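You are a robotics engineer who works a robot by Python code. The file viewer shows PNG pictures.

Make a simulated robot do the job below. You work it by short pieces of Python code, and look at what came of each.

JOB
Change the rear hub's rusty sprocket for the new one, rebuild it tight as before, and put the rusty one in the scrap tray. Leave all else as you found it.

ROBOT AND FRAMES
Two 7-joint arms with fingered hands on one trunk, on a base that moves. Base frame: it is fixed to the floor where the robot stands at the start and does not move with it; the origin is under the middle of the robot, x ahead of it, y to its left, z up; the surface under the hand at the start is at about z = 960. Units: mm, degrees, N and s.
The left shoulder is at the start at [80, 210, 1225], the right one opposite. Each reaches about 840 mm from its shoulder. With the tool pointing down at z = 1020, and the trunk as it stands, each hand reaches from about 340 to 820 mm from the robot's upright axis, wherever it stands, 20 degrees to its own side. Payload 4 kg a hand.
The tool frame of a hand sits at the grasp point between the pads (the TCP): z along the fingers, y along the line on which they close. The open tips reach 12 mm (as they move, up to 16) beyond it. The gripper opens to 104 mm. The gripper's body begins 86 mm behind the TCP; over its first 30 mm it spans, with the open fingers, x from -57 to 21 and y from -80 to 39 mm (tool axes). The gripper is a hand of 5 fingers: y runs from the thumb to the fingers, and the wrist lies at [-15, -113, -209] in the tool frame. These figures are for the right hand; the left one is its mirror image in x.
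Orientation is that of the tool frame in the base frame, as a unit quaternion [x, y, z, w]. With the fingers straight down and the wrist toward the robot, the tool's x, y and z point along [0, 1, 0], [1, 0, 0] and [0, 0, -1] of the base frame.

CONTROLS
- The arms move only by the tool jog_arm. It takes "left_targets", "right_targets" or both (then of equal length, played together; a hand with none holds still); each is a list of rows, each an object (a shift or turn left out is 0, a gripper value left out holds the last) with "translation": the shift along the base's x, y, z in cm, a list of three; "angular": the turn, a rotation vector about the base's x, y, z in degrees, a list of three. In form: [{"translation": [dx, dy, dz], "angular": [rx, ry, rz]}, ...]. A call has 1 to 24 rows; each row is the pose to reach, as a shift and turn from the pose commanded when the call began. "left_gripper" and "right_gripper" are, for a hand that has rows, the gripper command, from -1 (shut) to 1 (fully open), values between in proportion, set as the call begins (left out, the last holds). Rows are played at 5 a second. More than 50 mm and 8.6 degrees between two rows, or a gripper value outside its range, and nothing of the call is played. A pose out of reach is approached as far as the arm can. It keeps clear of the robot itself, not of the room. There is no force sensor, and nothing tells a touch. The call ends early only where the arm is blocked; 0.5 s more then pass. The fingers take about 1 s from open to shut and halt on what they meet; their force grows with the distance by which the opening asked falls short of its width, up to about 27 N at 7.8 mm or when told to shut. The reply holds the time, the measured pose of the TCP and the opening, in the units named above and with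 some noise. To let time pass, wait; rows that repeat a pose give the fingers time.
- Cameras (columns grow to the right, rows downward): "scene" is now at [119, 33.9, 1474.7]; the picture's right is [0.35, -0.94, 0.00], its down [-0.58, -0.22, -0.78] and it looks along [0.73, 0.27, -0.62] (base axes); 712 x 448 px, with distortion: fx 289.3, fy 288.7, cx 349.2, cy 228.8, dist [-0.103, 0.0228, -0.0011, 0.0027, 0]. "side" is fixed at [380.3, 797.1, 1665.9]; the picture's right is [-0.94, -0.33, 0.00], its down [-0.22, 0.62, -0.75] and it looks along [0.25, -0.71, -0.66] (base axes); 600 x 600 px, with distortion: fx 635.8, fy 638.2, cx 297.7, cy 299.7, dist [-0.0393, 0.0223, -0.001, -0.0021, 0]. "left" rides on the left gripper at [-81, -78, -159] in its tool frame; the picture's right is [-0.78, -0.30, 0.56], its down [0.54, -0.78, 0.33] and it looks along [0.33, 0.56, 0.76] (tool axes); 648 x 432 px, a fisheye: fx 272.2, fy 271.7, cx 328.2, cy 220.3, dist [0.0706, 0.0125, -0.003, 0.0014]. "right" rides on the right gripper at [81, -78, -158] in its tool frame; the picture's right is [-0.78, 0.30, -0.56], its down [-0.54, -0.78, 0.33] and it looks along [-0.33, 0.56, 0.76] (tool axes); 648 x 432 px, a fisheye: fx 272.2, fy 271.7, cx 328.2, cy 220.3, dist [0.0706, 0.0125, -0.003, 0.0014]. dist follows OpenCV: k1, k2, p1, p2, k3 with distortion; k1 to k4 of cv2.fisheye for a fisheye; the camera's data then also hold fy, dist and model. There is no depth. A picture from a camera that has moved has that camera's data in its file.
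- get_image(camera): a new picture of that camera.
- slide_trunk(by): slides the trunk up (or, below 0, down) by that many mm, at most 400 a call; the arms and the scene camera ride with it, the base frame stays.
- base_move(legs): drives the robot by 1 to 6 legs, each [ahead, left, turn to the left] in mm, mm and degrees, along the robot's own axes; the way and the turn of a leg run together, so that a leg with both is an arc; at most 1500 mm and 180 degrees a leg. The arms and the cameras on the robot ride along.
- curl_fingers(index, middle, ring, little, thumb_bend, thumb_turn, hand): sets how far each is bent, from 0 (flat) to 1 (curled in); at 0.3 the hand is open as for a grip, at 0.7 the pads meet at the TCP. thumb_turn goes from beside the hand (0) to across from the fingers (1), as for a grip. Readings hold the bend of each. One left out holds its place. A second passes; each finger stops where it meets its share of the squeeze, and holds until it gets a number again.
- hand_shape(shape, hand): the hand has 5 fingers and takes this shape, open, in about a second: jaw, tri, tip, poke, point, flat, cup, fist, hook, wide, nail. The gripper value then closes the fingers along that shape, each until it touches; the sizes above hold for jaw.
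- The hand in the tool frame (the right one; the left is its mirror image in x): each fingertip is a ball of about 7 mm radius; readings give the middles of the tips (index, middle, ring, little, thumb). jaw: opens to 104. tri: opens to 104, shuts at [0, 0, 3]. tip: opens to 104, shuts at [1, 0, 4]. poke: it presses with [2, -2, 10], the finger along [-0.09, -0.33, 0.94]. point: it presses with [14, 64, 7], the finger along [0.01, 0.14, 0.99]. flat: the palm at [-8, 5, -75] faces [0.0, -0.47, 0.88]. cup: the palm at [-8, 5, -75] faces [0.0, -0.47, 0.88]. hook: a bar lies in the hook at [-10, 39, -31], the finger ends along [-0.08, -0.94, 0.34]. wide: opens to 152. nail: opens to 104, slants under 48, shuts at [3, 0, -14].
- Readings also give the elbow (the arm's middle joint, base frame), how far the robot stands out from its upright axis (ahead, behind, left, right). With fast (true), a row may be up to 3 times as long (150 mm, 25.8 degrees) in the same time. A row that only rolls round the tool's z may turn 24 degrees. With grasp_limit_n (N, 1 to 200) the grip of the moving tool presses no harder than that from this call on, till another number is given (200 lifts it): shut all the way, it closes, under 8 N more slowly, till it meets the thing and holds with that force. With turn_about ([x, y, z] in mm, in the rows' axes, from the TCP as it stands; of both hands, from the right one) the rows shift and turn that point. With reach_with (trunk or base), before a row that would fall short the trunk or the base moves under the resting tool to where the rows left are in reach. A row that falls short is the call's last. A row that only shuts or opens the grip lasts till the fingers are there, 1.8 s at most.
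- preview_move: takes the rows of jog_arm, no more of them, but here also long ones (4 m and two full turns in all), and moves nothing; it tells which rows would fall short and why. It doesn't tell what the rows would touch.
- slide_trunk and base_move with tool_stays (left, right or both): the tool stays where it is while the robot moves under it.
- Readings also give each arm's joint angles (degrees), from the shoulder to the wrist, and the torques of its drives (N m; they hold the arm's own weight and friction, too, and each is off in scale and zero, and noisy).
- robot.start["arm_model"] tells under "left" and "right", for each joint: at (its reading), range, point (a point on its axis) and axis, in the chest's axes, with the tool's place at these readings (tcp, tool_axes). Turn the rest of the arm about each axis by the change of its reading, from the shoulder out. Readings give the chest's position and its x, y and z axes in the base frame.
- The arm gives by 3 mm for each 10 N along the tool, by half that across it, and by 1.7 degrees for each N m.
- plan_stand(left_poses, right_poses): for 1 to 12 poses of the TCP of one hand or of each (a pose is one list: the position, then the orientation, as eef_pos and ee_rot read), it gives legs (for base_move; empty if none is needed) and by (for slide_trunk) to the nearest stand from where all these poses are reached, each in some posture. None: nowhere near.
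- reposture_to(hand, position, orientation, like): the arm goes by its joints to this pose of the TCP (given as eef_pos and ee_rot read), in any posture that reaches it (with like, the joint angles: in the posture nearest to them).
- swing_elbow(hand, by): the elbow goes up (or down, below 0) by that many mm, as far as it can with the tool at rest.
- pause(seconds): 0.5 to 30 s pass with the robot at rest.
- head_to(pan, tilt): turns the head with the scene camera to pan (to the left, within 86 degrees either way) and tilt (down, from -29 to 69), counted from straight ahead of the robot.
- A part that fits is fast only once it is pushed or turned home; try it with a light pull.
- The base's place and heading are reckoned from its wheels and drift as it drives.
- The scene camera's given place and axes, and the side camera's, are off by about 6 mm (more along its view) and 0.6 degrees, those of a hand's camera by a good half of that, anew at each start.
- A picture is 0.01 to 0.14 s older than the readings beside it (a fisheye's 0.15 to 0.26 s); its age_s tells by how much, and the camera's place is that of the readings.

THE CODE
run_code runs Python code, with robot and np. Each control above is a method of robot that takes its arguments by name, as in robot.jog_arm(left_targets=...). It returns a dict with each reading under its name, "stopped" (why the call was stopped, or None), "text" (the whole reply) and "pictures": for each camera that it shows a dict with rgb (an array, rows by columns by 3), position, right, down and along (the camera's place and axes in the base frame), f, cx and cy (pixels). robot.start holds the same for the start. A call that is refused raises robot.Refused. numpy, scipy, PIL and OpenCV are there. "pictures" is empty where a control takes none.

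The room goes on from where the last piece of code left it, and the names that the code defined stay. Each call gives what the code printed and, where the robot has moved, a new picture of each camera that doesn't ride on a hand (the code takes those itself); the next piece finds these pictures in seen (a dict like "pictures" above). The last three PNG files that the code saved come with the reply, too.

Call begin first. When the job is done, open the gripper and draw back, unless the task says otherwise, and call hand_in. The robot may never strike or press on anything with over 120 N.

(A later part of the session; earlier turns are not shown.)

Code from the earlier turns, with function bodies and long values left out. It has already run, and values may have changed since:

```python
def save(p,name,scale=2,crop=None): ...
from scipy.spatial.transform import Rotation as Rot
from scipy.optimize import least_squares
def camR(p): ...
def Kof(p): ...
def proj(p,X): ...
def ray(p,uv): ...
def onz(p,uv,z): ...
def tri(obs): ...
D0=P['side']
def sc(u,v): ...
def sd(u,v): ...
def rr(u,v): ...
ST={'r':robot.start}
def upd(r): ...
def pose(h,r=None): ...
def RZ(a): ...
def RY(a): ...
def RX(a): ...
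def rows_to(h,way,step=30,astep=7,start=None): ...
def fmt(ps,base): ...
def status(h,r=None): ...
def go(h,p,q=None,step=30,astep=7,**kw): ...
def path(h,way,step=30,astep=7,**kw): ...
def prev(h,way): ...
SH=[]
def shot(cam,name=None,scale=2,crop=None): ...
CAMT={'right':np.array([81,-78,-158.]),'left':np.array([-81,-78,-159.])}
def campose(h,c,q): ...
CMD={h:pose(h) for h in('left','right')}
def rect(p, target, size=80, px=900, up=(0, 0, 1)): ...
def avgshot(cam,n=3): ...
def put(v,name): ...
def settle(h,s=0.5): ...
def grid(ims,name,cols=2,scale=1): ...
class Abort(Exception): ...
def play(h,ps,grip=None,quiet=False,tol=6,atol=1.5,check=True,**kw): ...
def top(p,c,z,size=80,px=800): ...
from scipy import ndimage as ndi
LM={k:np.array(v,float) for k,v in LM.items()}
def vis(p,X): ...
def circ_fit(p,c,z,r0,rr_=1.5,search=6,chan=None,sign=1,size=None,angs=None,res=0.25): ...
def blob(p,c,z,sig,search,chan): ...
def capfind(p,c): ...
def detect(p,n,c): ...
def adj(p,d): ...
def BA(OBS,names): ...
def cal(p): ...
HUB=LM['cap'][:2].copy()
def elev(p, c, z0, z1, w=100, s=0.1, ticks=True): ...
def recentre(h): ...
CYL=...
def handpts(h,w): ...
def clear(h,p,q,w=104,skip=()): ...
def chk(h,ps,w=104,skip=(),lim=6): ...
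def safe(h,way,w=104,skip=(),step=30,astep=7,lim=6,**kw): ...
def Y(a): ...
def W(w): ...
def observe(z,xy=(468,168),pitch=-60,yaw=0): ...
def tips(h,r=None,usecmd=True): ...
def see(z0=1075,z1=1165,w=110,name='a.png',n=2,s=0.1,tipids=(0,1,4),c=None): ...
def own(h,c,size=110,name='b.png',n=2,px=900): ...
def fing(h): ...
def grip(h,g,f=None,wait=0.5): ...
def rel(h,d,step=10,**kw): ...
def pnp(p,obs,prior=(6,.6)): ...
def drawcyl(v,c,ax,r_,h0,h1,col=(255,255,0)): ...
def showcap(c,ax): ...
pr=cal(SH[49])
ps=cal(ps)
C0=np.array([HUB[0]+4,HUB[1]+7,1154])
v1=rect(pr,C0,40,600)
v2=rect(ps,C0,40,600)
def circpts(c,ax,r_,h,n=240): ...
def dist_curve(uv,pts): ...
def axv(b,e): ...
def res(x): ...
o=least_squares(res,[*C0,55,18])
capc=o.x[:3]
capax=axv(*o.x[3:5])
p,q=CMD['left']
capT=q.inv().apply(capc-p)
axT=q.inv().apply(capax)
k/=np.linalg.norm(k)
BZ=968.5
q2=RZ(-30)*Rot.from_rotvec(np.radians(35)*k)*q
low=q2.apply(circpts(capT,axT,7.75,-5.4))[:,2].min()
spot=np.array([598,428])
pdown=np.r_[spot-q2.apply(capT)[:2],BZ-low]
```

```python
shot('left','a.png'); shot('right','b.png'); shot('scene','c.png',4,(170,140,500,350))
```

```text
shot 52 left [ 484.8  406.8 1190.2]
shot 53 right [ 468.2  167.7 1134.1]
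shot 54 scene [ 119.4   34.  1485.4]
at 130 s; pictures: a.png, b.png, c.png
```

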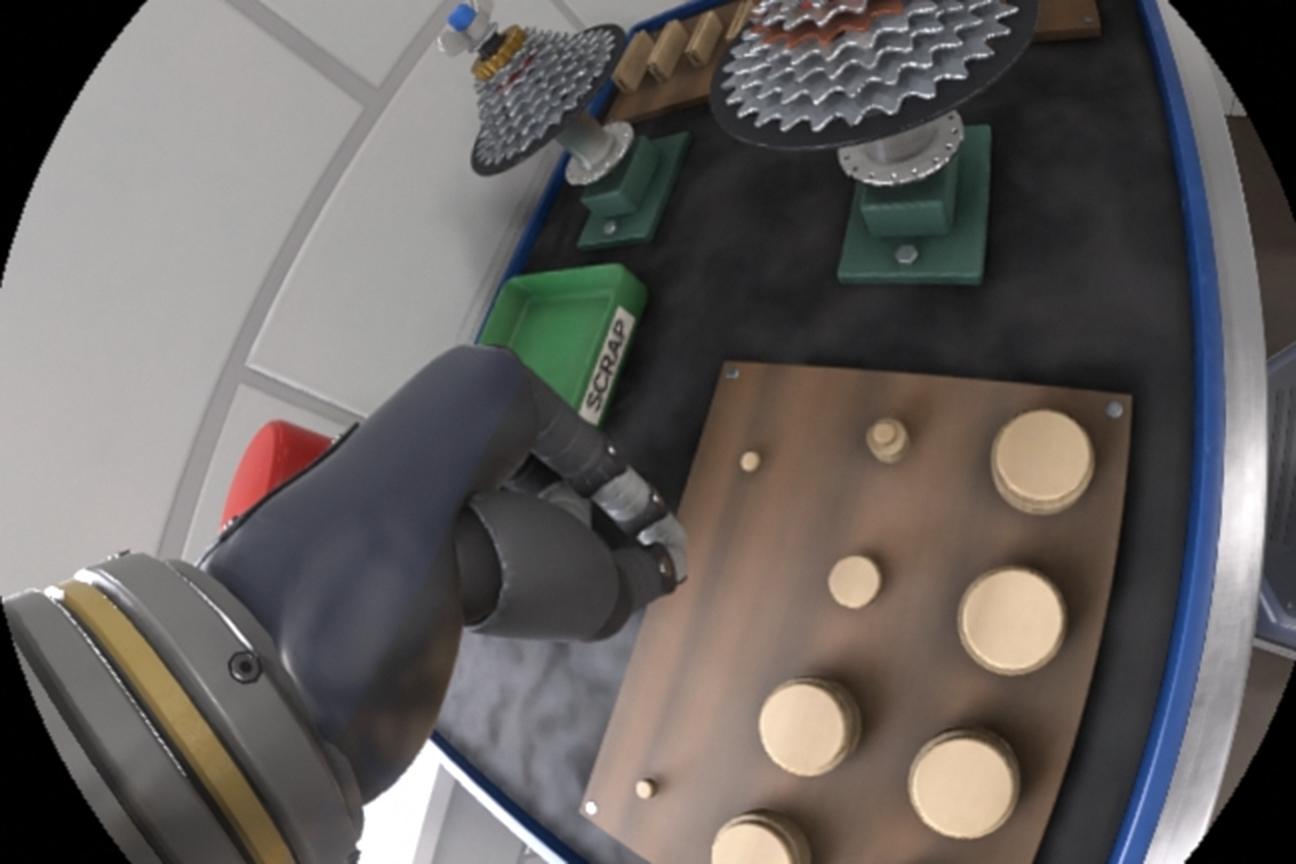

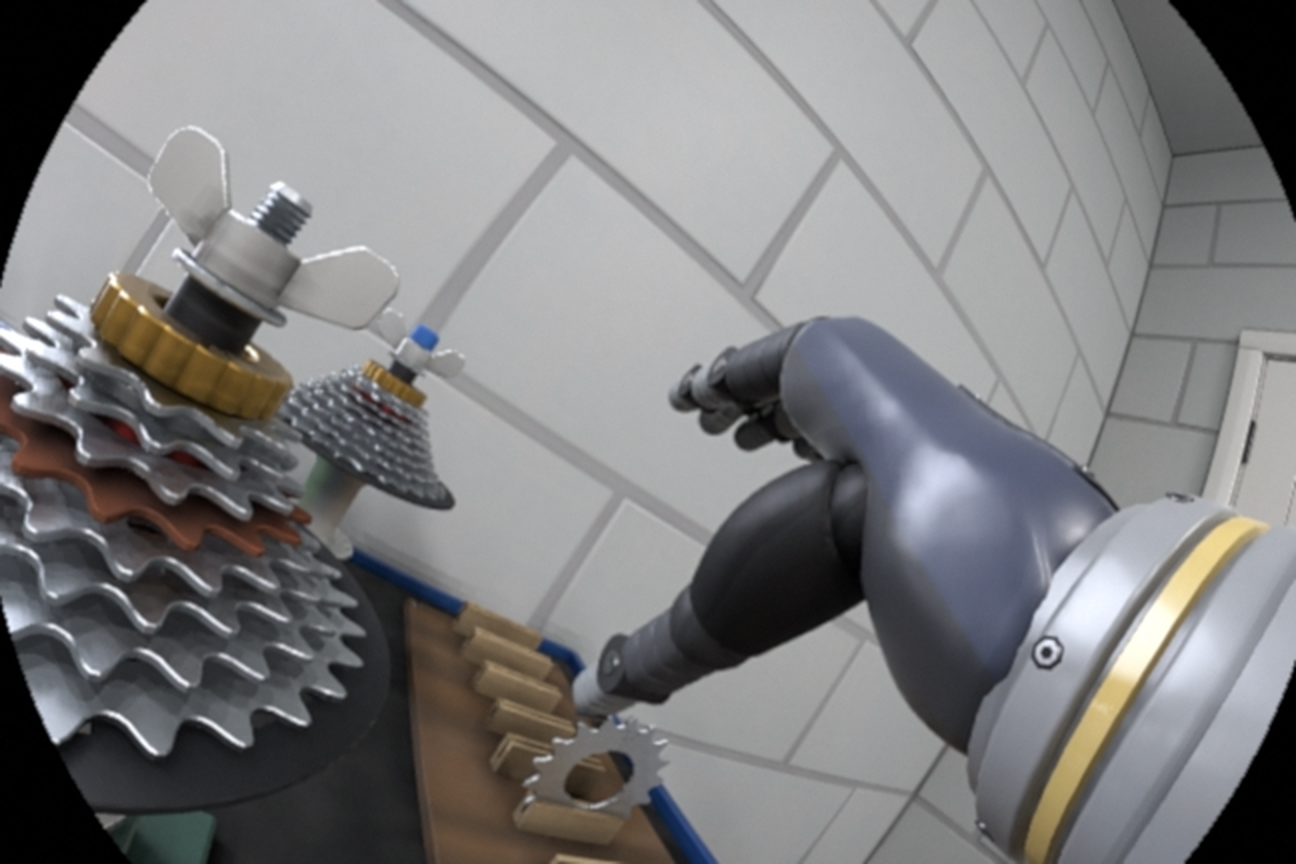

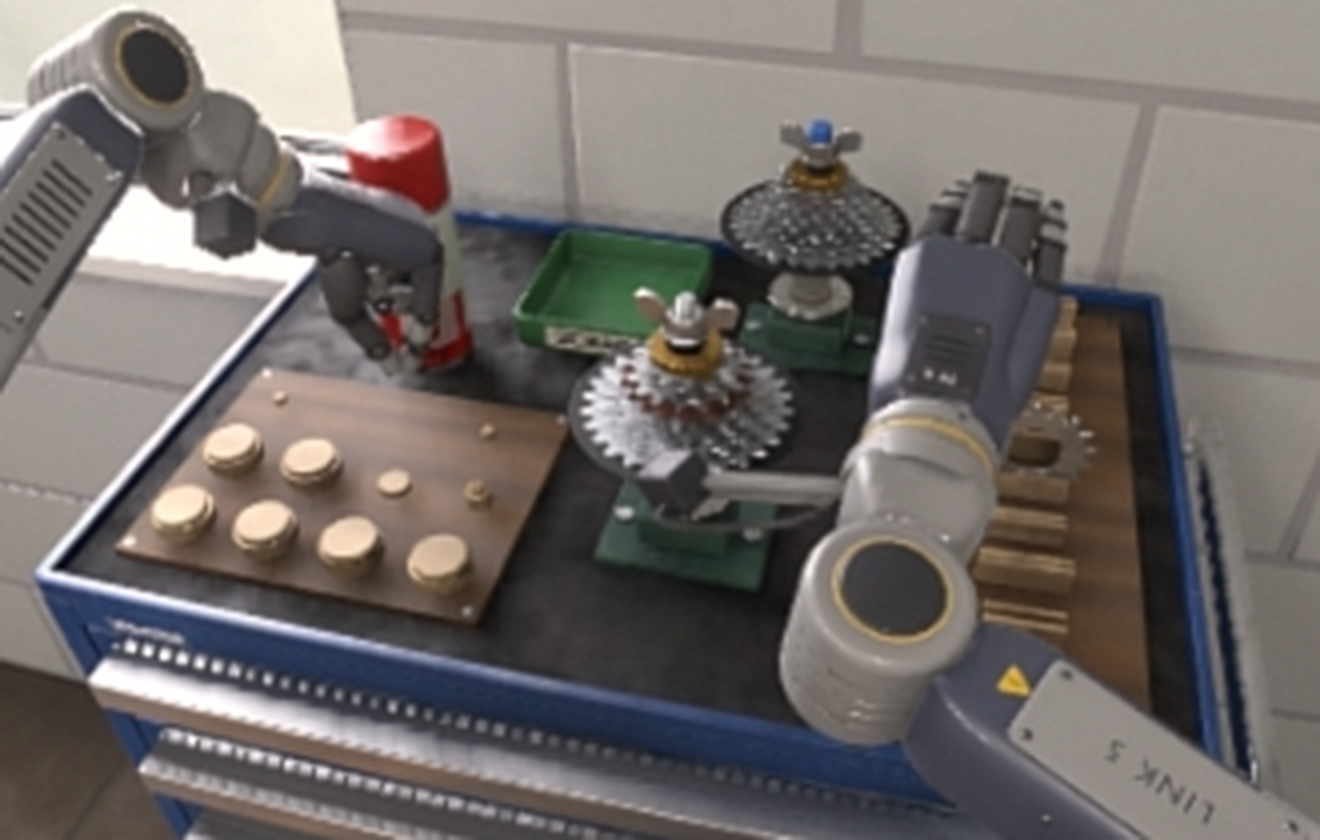

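```python
safe('left',[([590,400,1120],Y(-40)),([620,400,1220],Y(-20))],w=10)
upd(robot.hand_shape(shape='fist',hand='left'))
safe('left',[([760,480,1230],Y(0))],w=10); settle('left')
shot('left','a.png')
safe('left',[([720,600,1230],Y(-20))],w=10); settle('left')
shot('left','b.png'); shot('side','c.png')
```

```text
left t 131.8 pos [ 621.8  400.7 1220.7] err [1.8 0.7 0.7] aerr [-0.32  0.06  0.05] w 0.0 J [50.5, 98.6, -57.0, 47.8, 87.9, -85.6, -21.1] stopped None
Traceback (most recent call last):
  File "code31", line 4, in <module>
    safe('left',[([760,480,1230],Y(0))],w=10); settle('left')
    ~~~~^^^^^^^^^^^^^^^^^^^^^^^^^^^^^^^^^^^^^
  File "code20", line 34, in safe
    chk(h,rows_to(h,way,8,3),w,skip,lim); return path(h,way,step,astep,**kw)
                                                 ~~~~^^^^^^^^^^^^^^^^^^^^^^^
  File "code3", line 41, in path
    def path(h,way,step=30,astep=7,**kw): return play(h,rows_to(h,way,step,astep),**kw)
                                                 ~~~~^^^^^^^^^^^^^^^^^^^^^^^^^^^^^^^^^^
  File "code12", line 10, in play
    if 'every row is in reach' not in t: raise Abort('preview: '+t)
                                         ^^^^^^^^^^^^^^^^^^^^^^^^^^
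Abort: preview: left hand would fall short: row 4, 5, 6 (row 4: joint 4 at its end (1 is at the shoulder); short by 22.0 mm and 3.0 degrees; no clear posture reaches the last pose from here; it does with the base 100.0 mm ahead and 0.0 to the left and the trunk moved by 150.0; with reach_with the robot looks for a place from which the rows are in reach)
left fingertips at the last pose, as now bent (base frame): [[754.0, 473.0, 1287.0], [752.0, 488.0, 1282.0], [749.0, 504.0, 1288.0], [749.0, 516.0, 1292.0], [779.0, 459.0, 1249.0]]
at 133 s; pictures: scene, side
```

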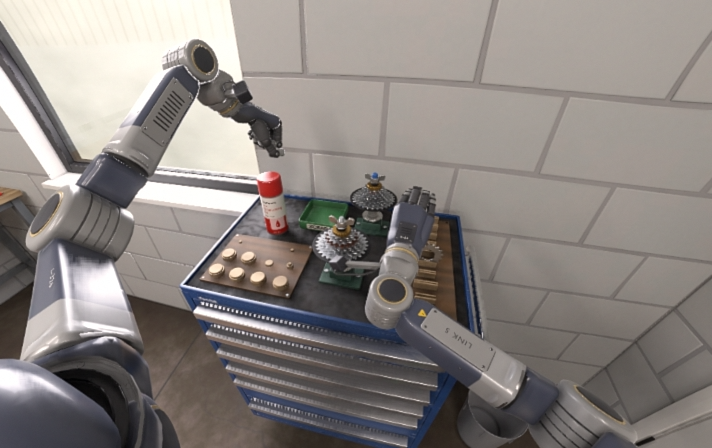

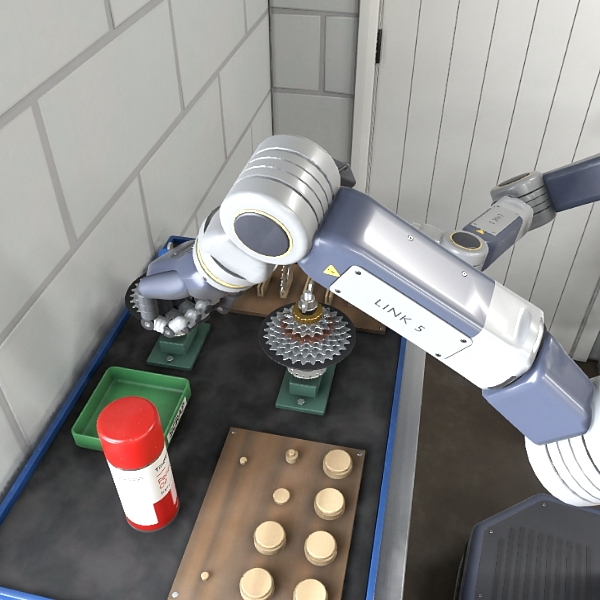

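```python
settle('left'); a=shot('left','a.png')
safe('left',[([620,560,1220],Y(0))],w=10); settle('left')
b=shot('left','b.png')
safe('left',[([500,680,1200],Y(-30))],w=10); settle('left')
c=shot('left','c.png')
```

```text
shot 55 left [ 518.3  352.6 1379.4]
left t 136.8 pos [ 619.   559.1 1220.7] err [-1.  -0.9  0.7] aerr [ 0.08 -0.24 -0.16] w 0.0 J [46.4, 102.5, -38.2, 17.2, 62.4, -84.0, -31.2] stopped None
shot 56 left [ 539.4  478.9 1379.6]
Traceback (most recent call last):
  File "code32", line 5, in <module>
    safe('left',[([500,680,1200],Y(-30))],w=10); settle('left')
    ~~~~^^^^^^^^^^^^^^^^^^^^^^^^^^^^^^^^^^^^^^^
  File "code20", line 34, in safe
    chk(h,rows_to(h,way,8,3),w,skip,lim); return path(h,way,step,astep,**kw)
                                                 ~~~~^^^^^^^^^^^^^^^^^^^^^^^
  File "code3", line 41, in path
    def path(h,way,step=30,astep=7,**kw): return play(h,rows_to(h,way,step,astep),**kw)
                                                 ~~~~^^^^^^^^^^^^^^^^^^^^^^^^^^^^^^^^^^
  File "code12", line 10, in play
    if 'every row is in reach' not in t: raise Abort('preview: '+t)
                                         ^^^^^^^^^^^^^^^^^^^^^^^^^^
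Abort: preview: left hand would fall short: row 2, 3, 4, 5, 6 (row 2: the arm would meet the robot's body; short by 28.0 mm and 5.0 degrees; no clear posture reaches the last pose from here; it does with the base 71.0 mm ahead and 71.0 to the left and the trunk moved by 150.0; it does with the tool turned by [26.0, -15.0, 0.0] degrees about the base axes; with reach_with the robot looks for a place from which the rows are in reach)
left fingertips at the last pose, as now bent (base frame): [[492.0, 676.0, 1258.0], [498.0, 690.0, 1257.0], [504.0, 706.0, 1263.0], [510.0, 716.0, 1267.0], [505.0, 653.0, 1219.0]]
at 137 s; pictures: scene, side, a.png, b.png
```

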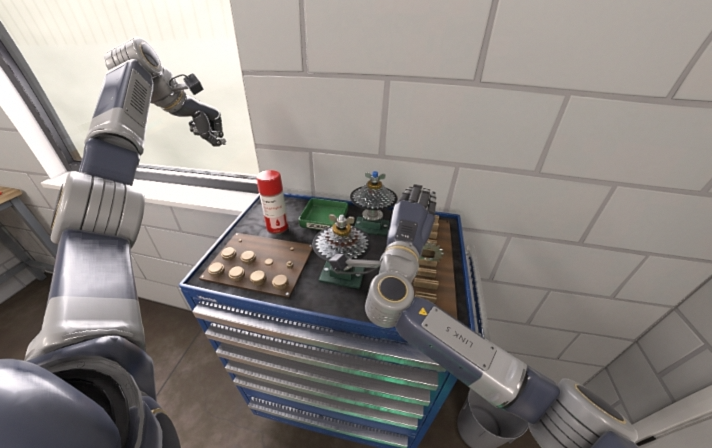

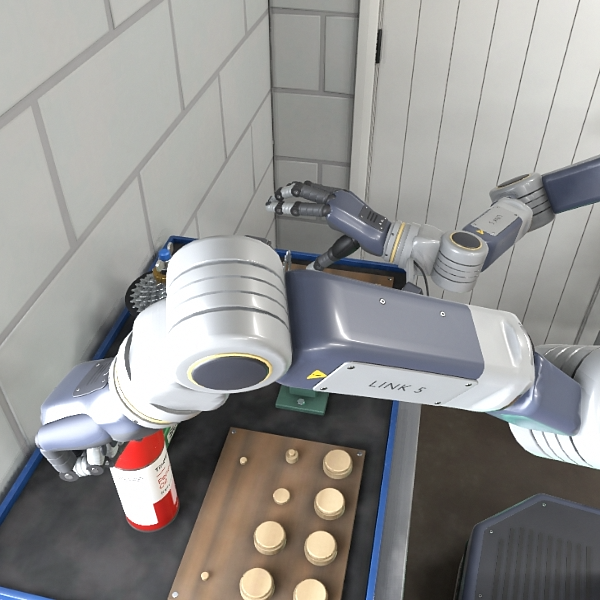

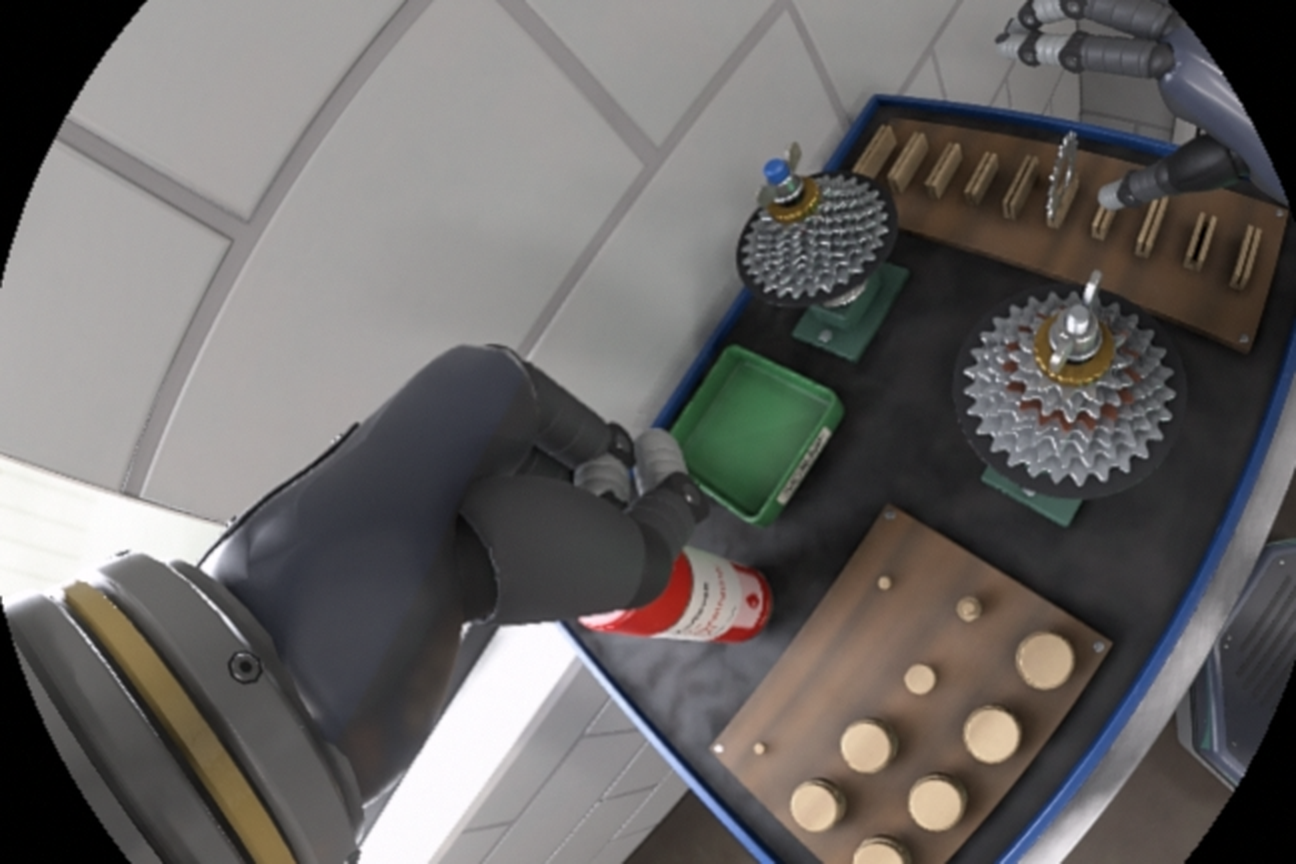

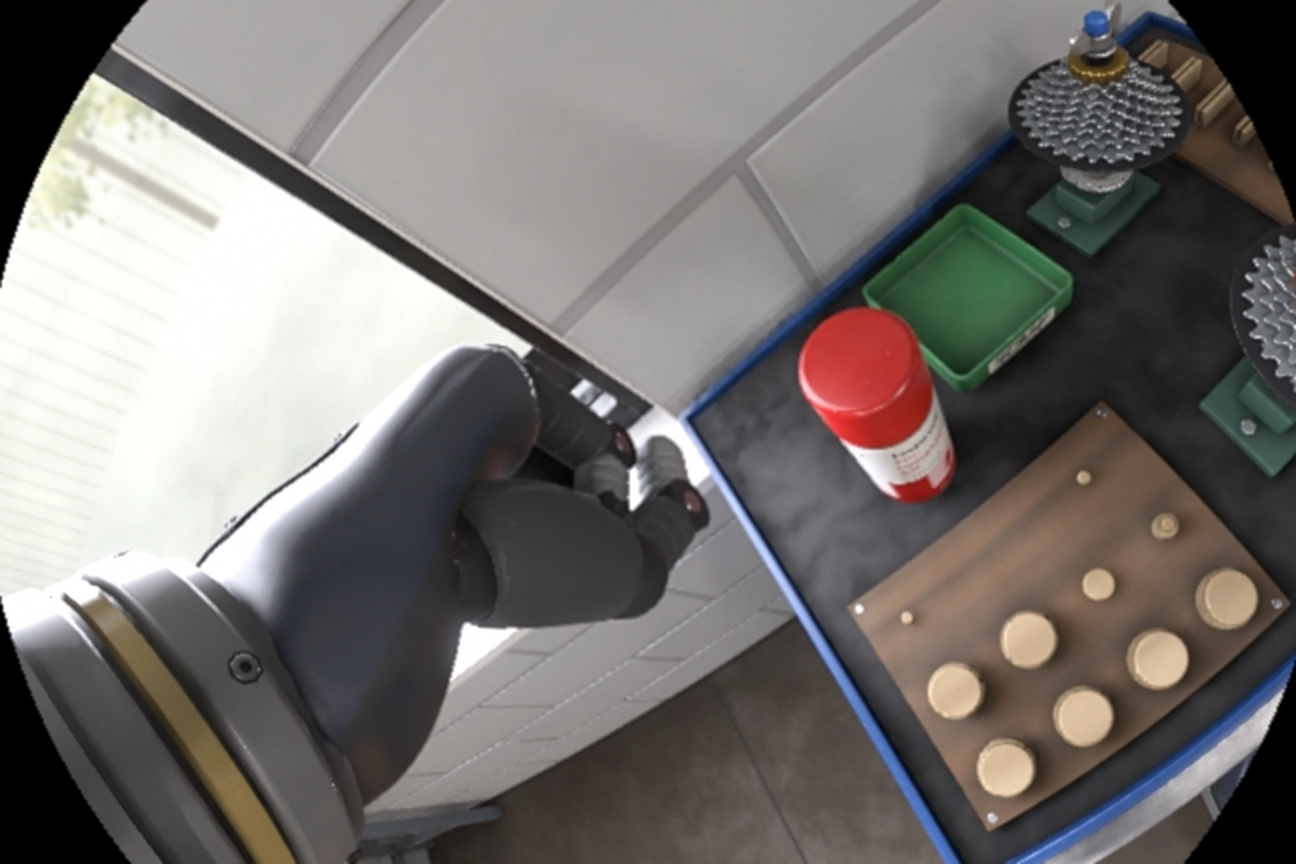

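```python
safe('left',[([560,420,1230],Y(-20))],w=10)
ims=[]
for pan,tilt in((60,55),(20,69),(-30,60),(85,50)):
    r=upd(robot.head_to(pan=pan,tilt=tilt)); ims.append(shot('scene'))
save(ims[0],'a.png'); save(ims[1],'b.png'); grid(ims[2:],'c.png',1,1.5)
```

```text
left t 139.1 pos [ 558.4  419.6 1228.7] err [-1.6 -0.4 -1.3] aerr [ 0.04 -0.25 -0.11] w 0.0 J [51.1, 87.9, -30.1, 61.1, 66.3, -103.7, -21.0] stopped None
shot 57 scene [  72.1   67.6 1464. ]
shot 58 scene [  89.    22.2 1448. ]
shot 59 scene [  94.7  -32.7 1457.8]
shot 60 scene [  41.5   82.7 1471. ]
at 146 s; pictures: scene, side, a.png, b.png, c.png
```

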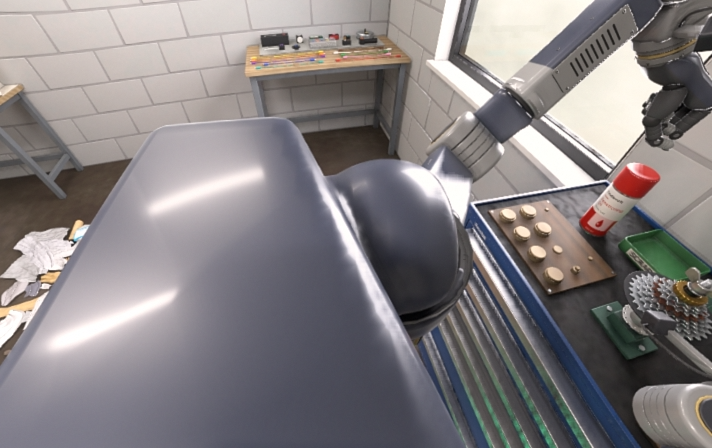

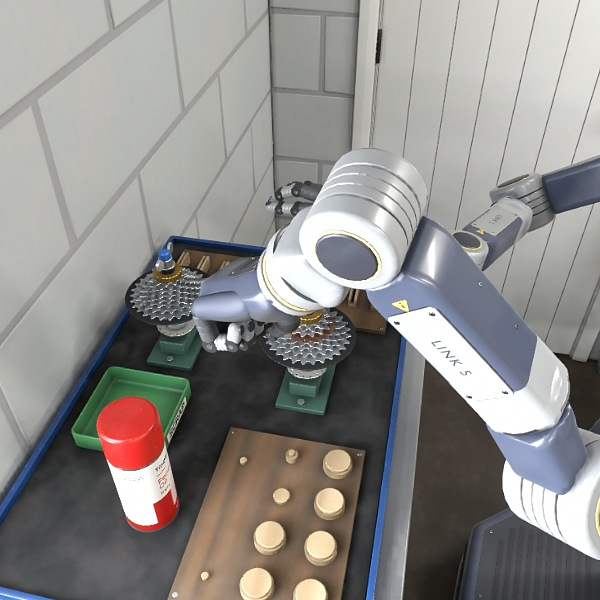

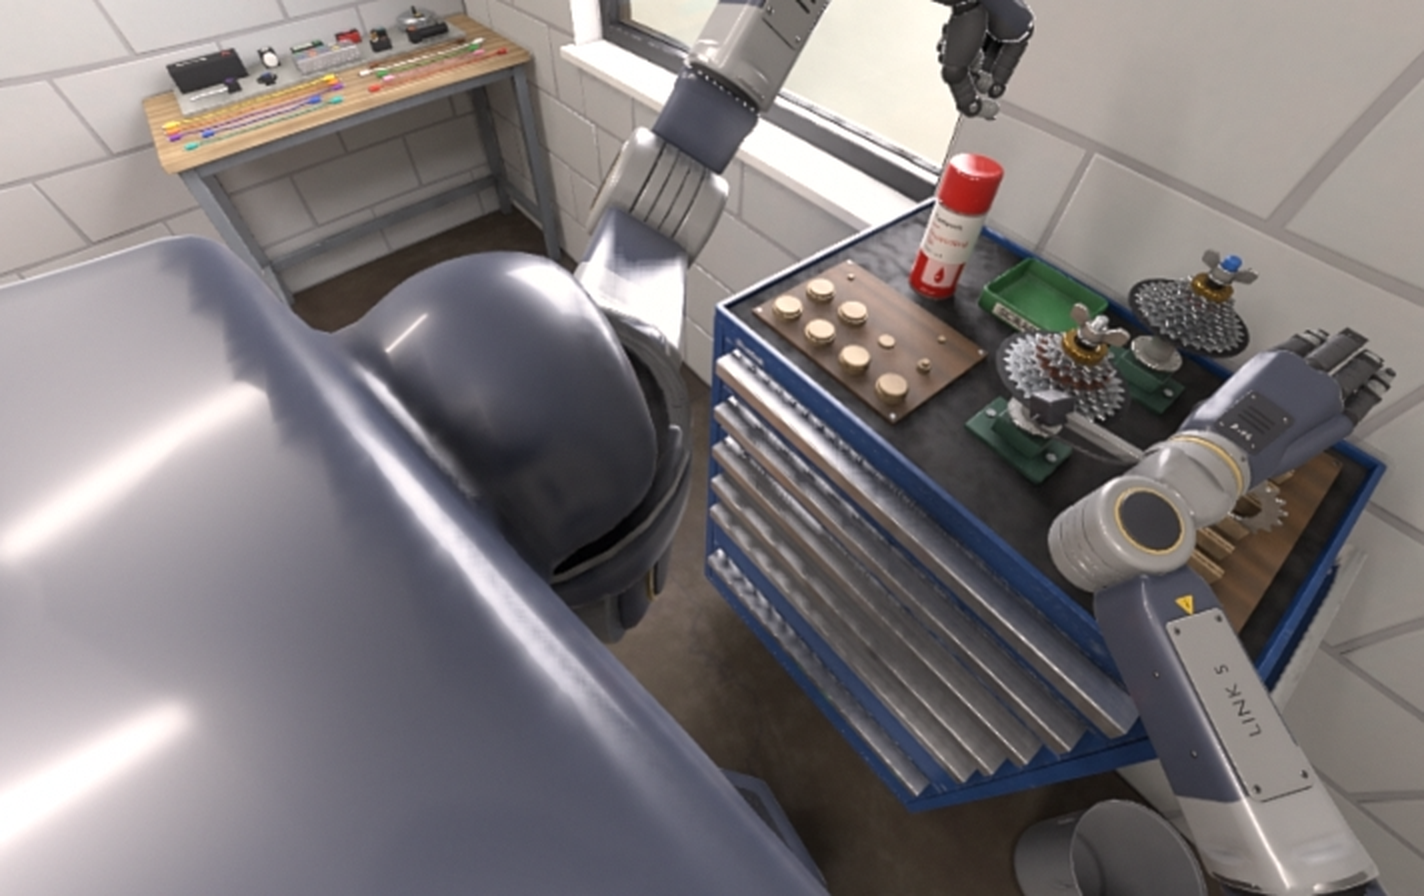

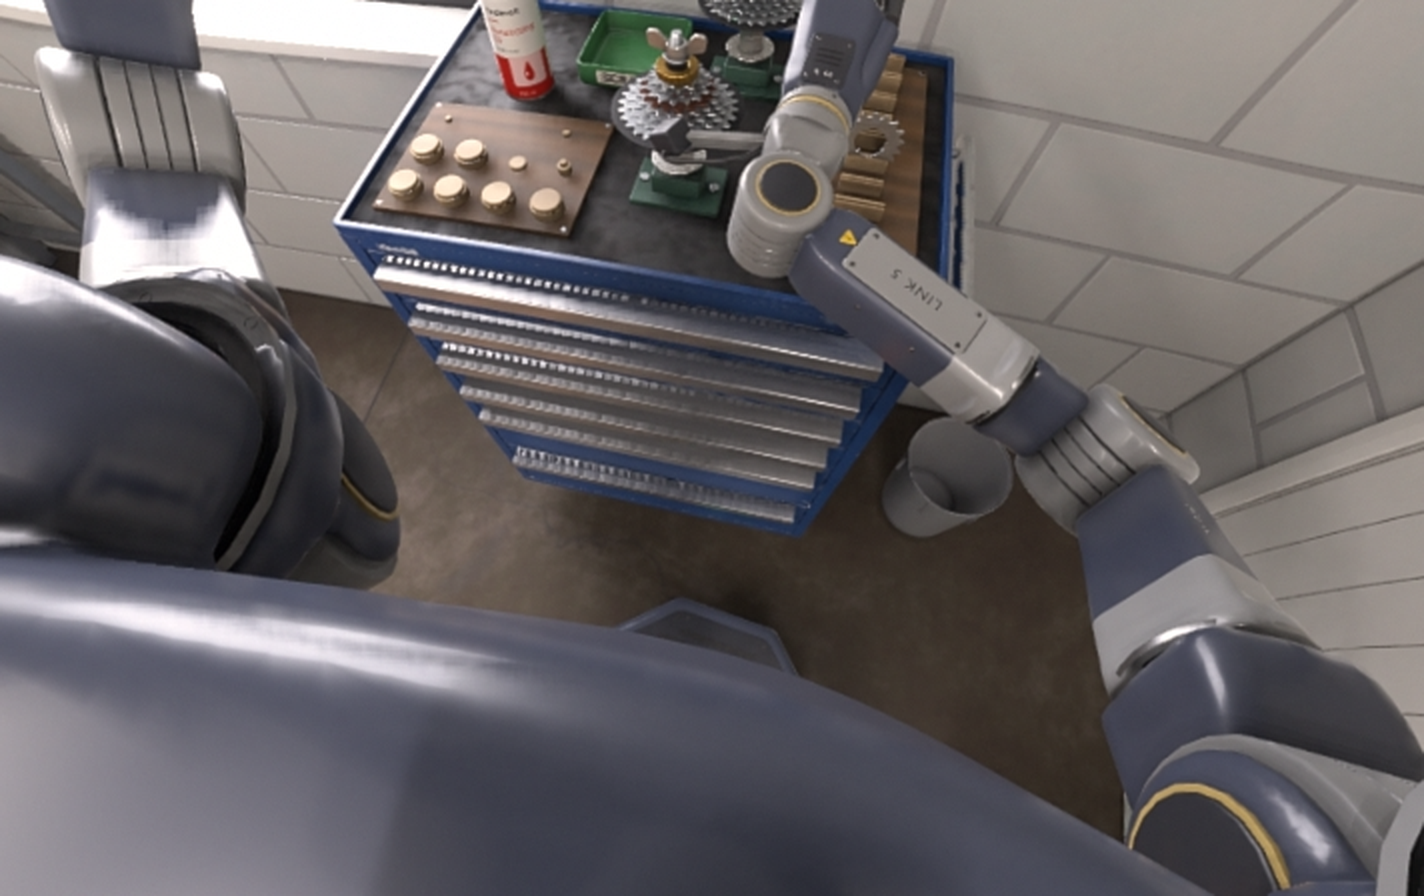

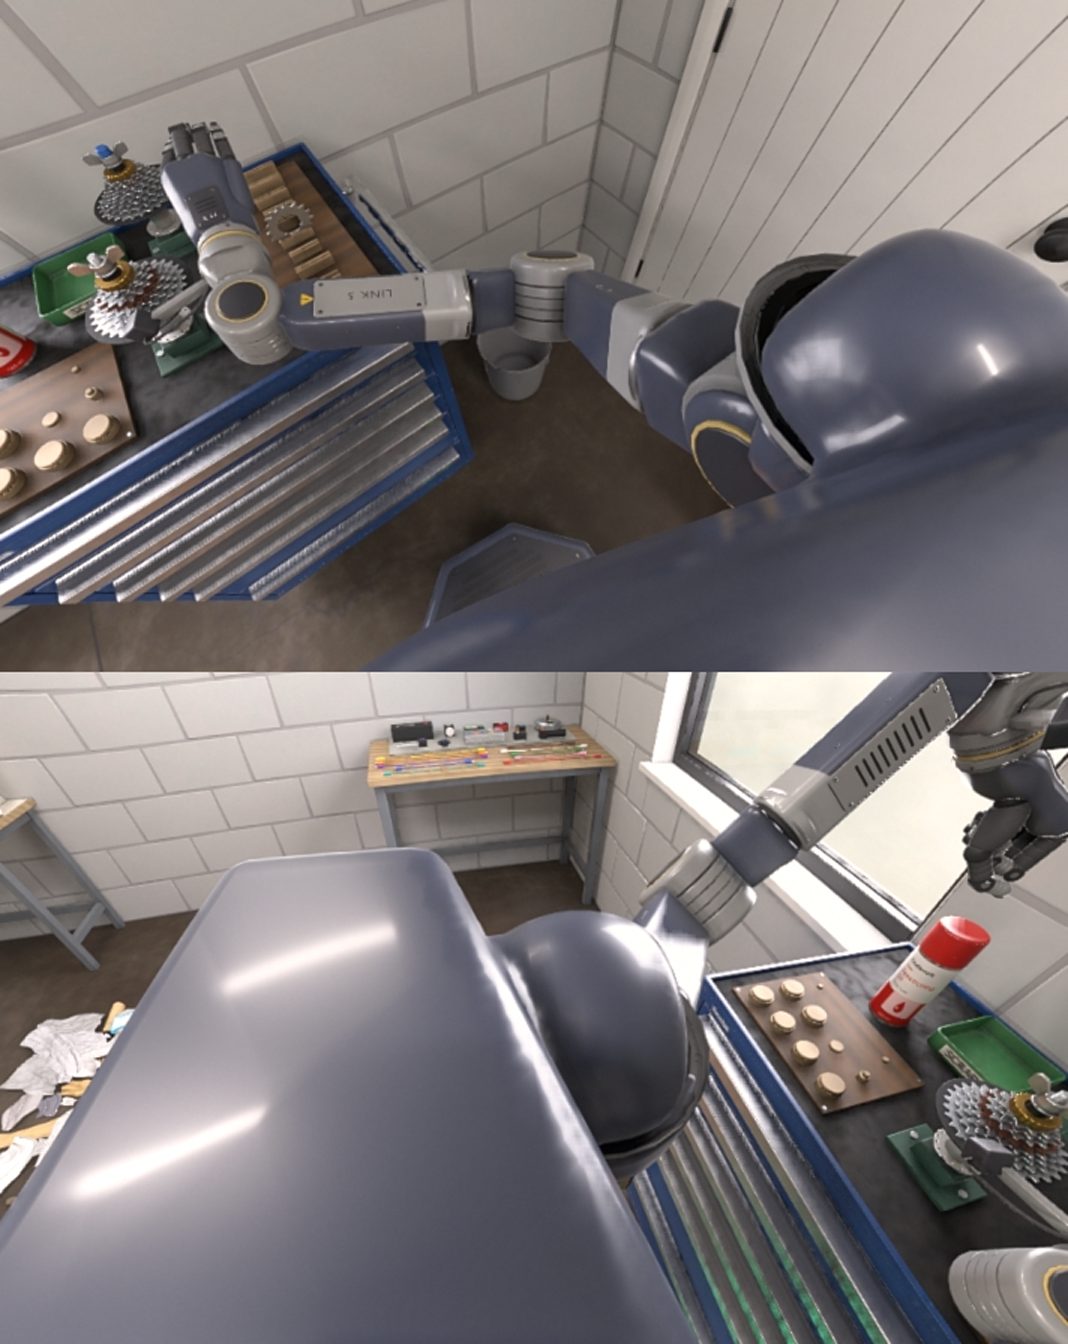

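```python
upd(robot.head_to(pan=20.6,tilt=38.3))
def blueness(im): im=im.astype(float); return im[...,2]-im[...,0]
cur=avgshot('side',3)
outs=[]
for im in (cur['rgb'],SH[51]['rgb']):
    d=ndi.gaussian_filter(blueness(im)-blueness(D0['rgb']),1); outs.append(np.repeat(np.clip(d*6,0,255).astype(np.uint8)[...,None],3,2))
grid([cur['rgb'],D0['rgb']]+outs,'a.png')
save(cur,'b.png',4,(0,300,260,600))
grid([top(cal(SH[i]),(740,330),965,400,650) for i in(55,56)],'c.png')
```

```text
shot 61 side [ 380.3  797.1 1665.9]
at 148 s; pictures: scene, side, a.png, b.png, c.png
```

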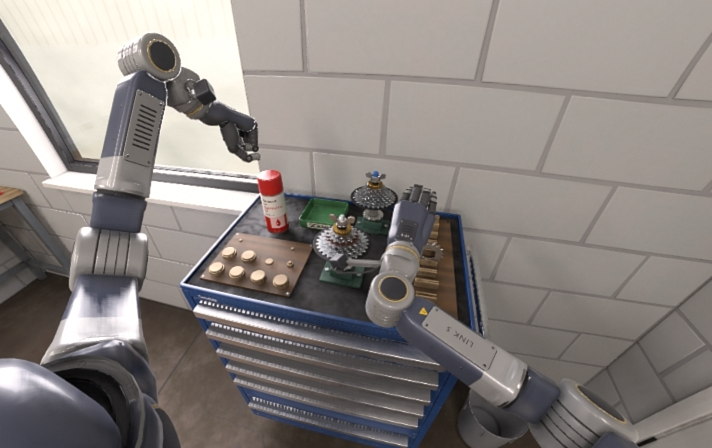

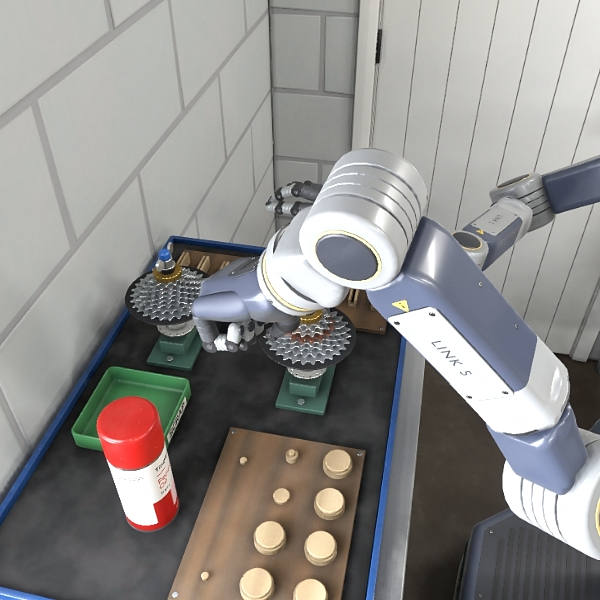

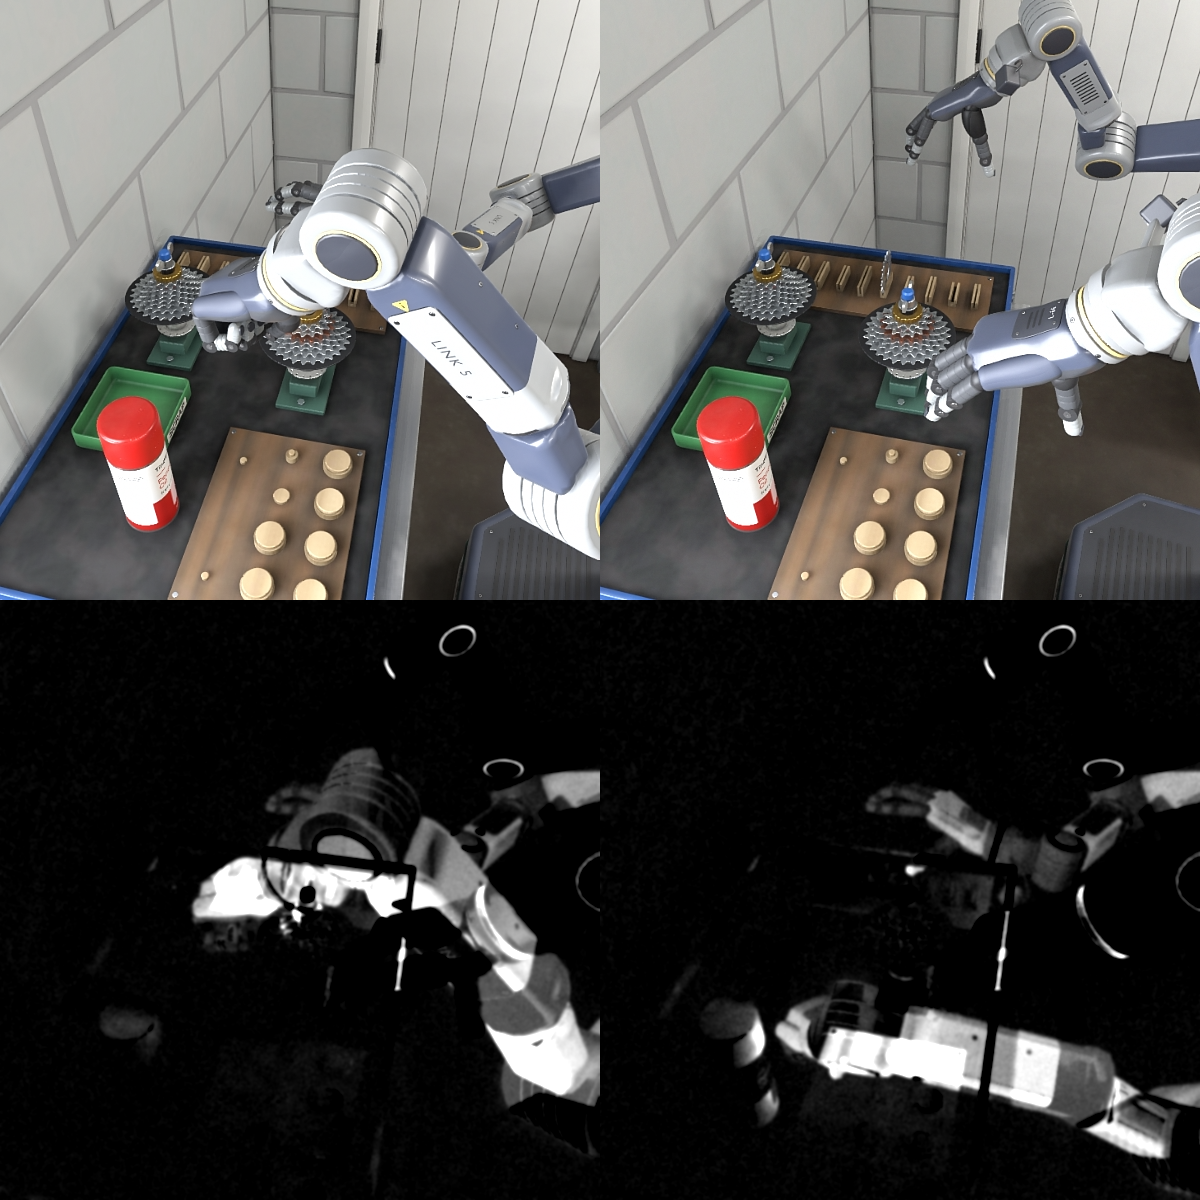

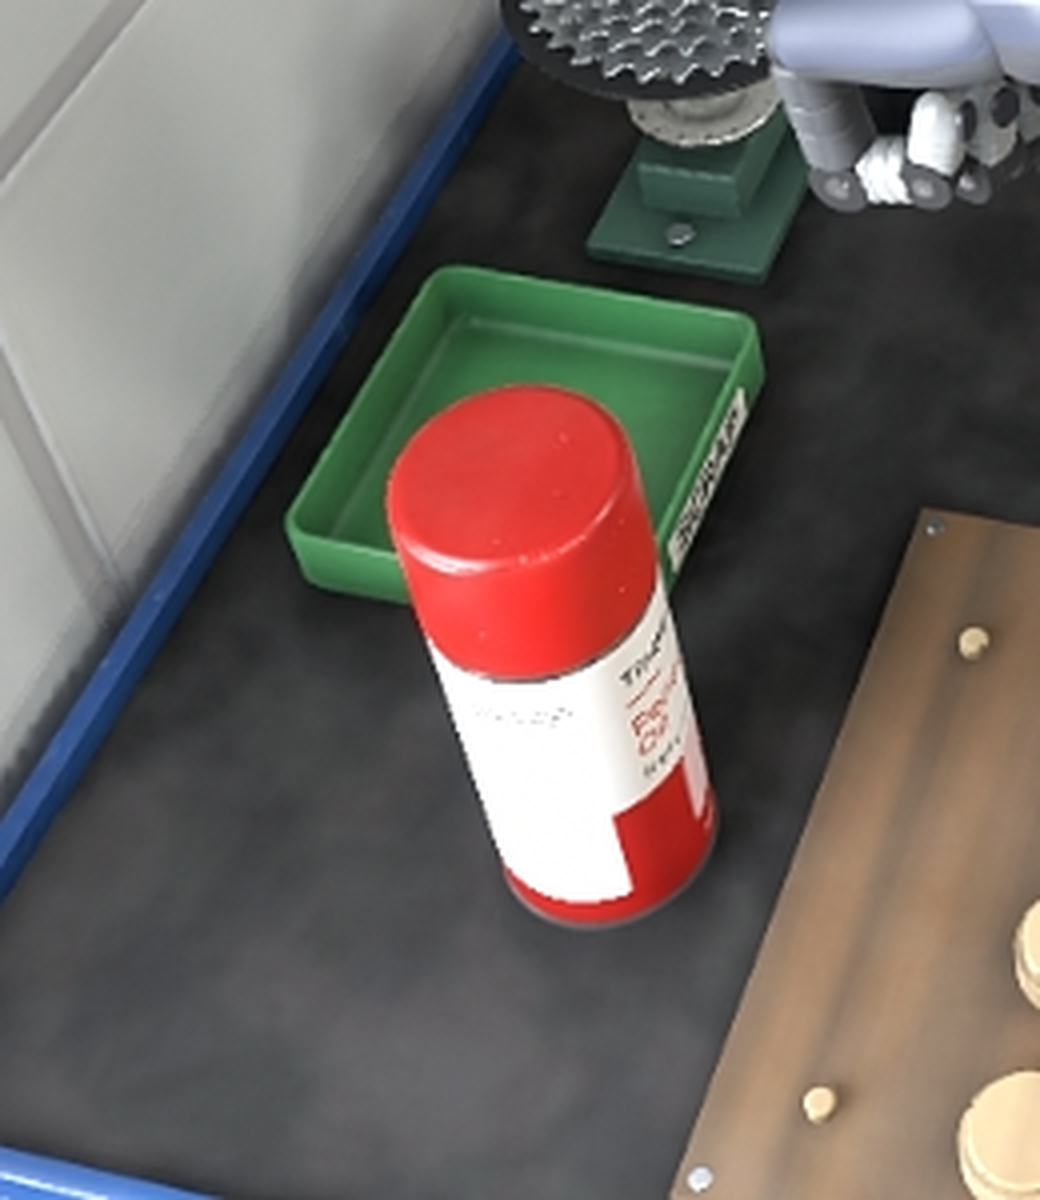

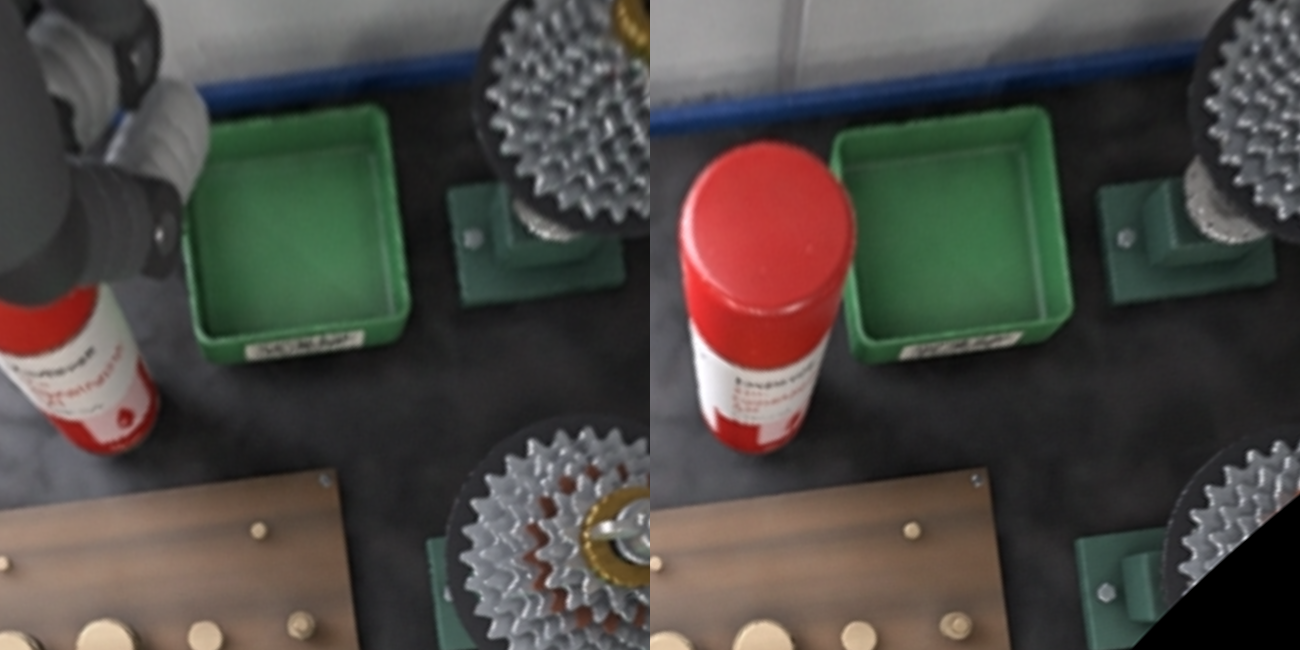

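```python
way=[([480,560,1180],Y(10)),([380,700,1120],Y(45))]
prev('left',way)
safe('left',way,w=10); settle('left')
f1=avgshot('left',3); save(f1,'a.png')
```

```text
every row is in reach
left fingertips at the last pose, as now bent (base frame): [[381.0, 691.0, 1178.0], [369.0, 700.0, 1177.0], [355.0, 710.0, 1183.0], [347.0, 718.0, 1187.0], [407.0, 698.0, 1139.0]]
left t 151.3 pos [ 379.   697.2 1120. ] err [-1.  -2.8  0. ] aerr [0.03 0.36 0.08] w 0.0 J [81.0, 71.4, -31.2, 68.8, 37.8, -92.8, 2.3] stopped None
shot 62 left [ 380.5  585.6 1278.3]
at 152 s; pictures: scene, side, a.png
```

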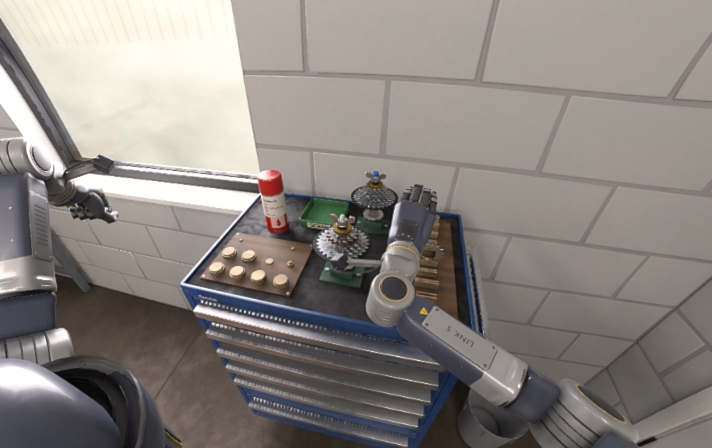

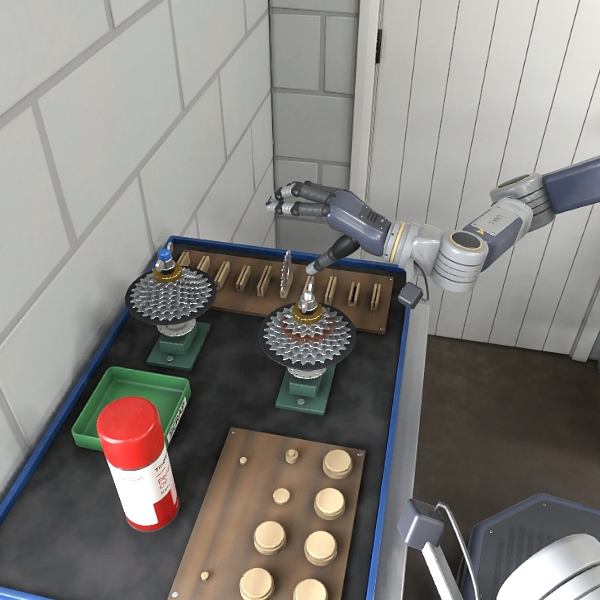

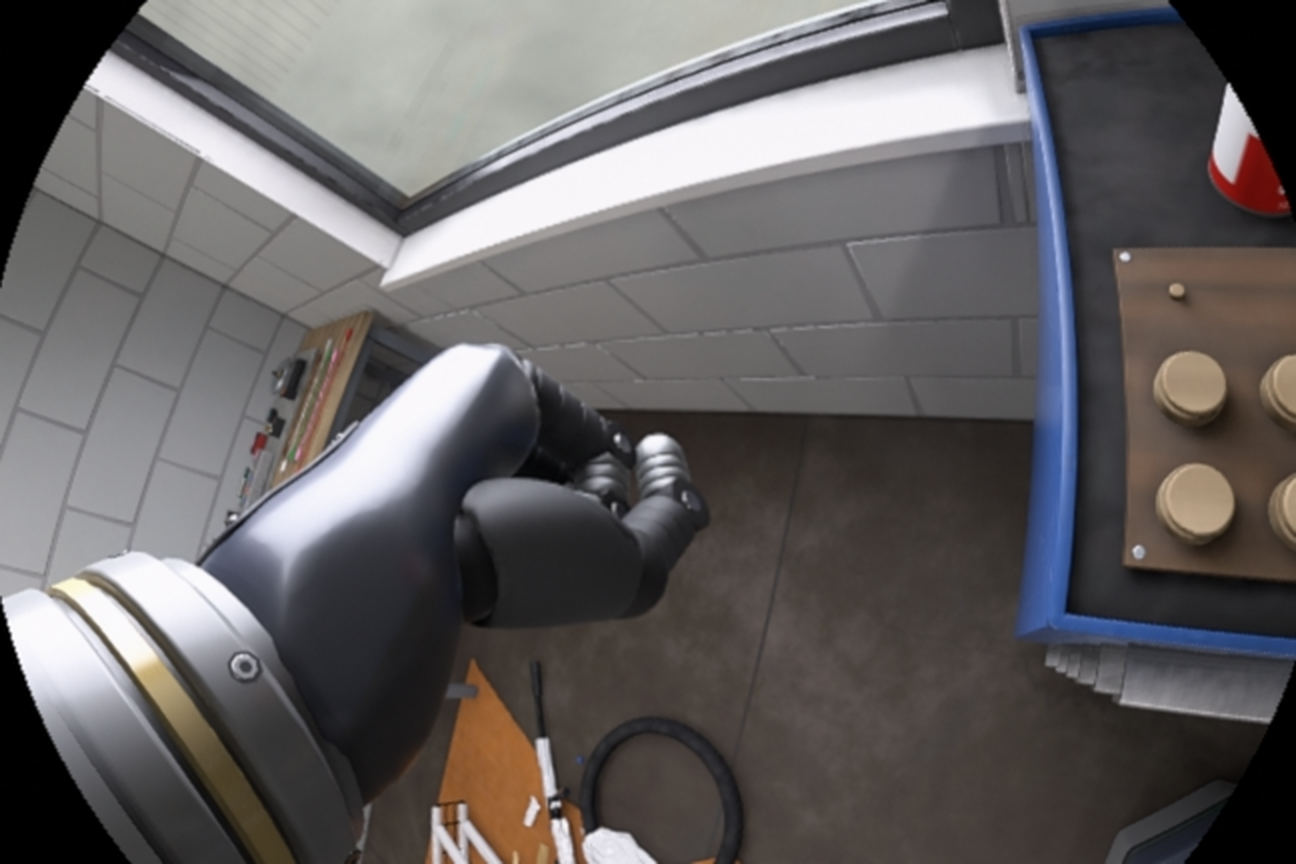

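```python
Xc=onz(cal(f1),rr(579,761),7); print(Xc)
ims=[top(cal(f1),Xc,0,1000,600)]+[top(cal(SH[i]),Xc,0,1000,600) for i in(9,10,32)]
grid(ims,'a.png')
```

```text
[-337.45 1503.72    7.  ]
at 152 s; pictures: a.png
```

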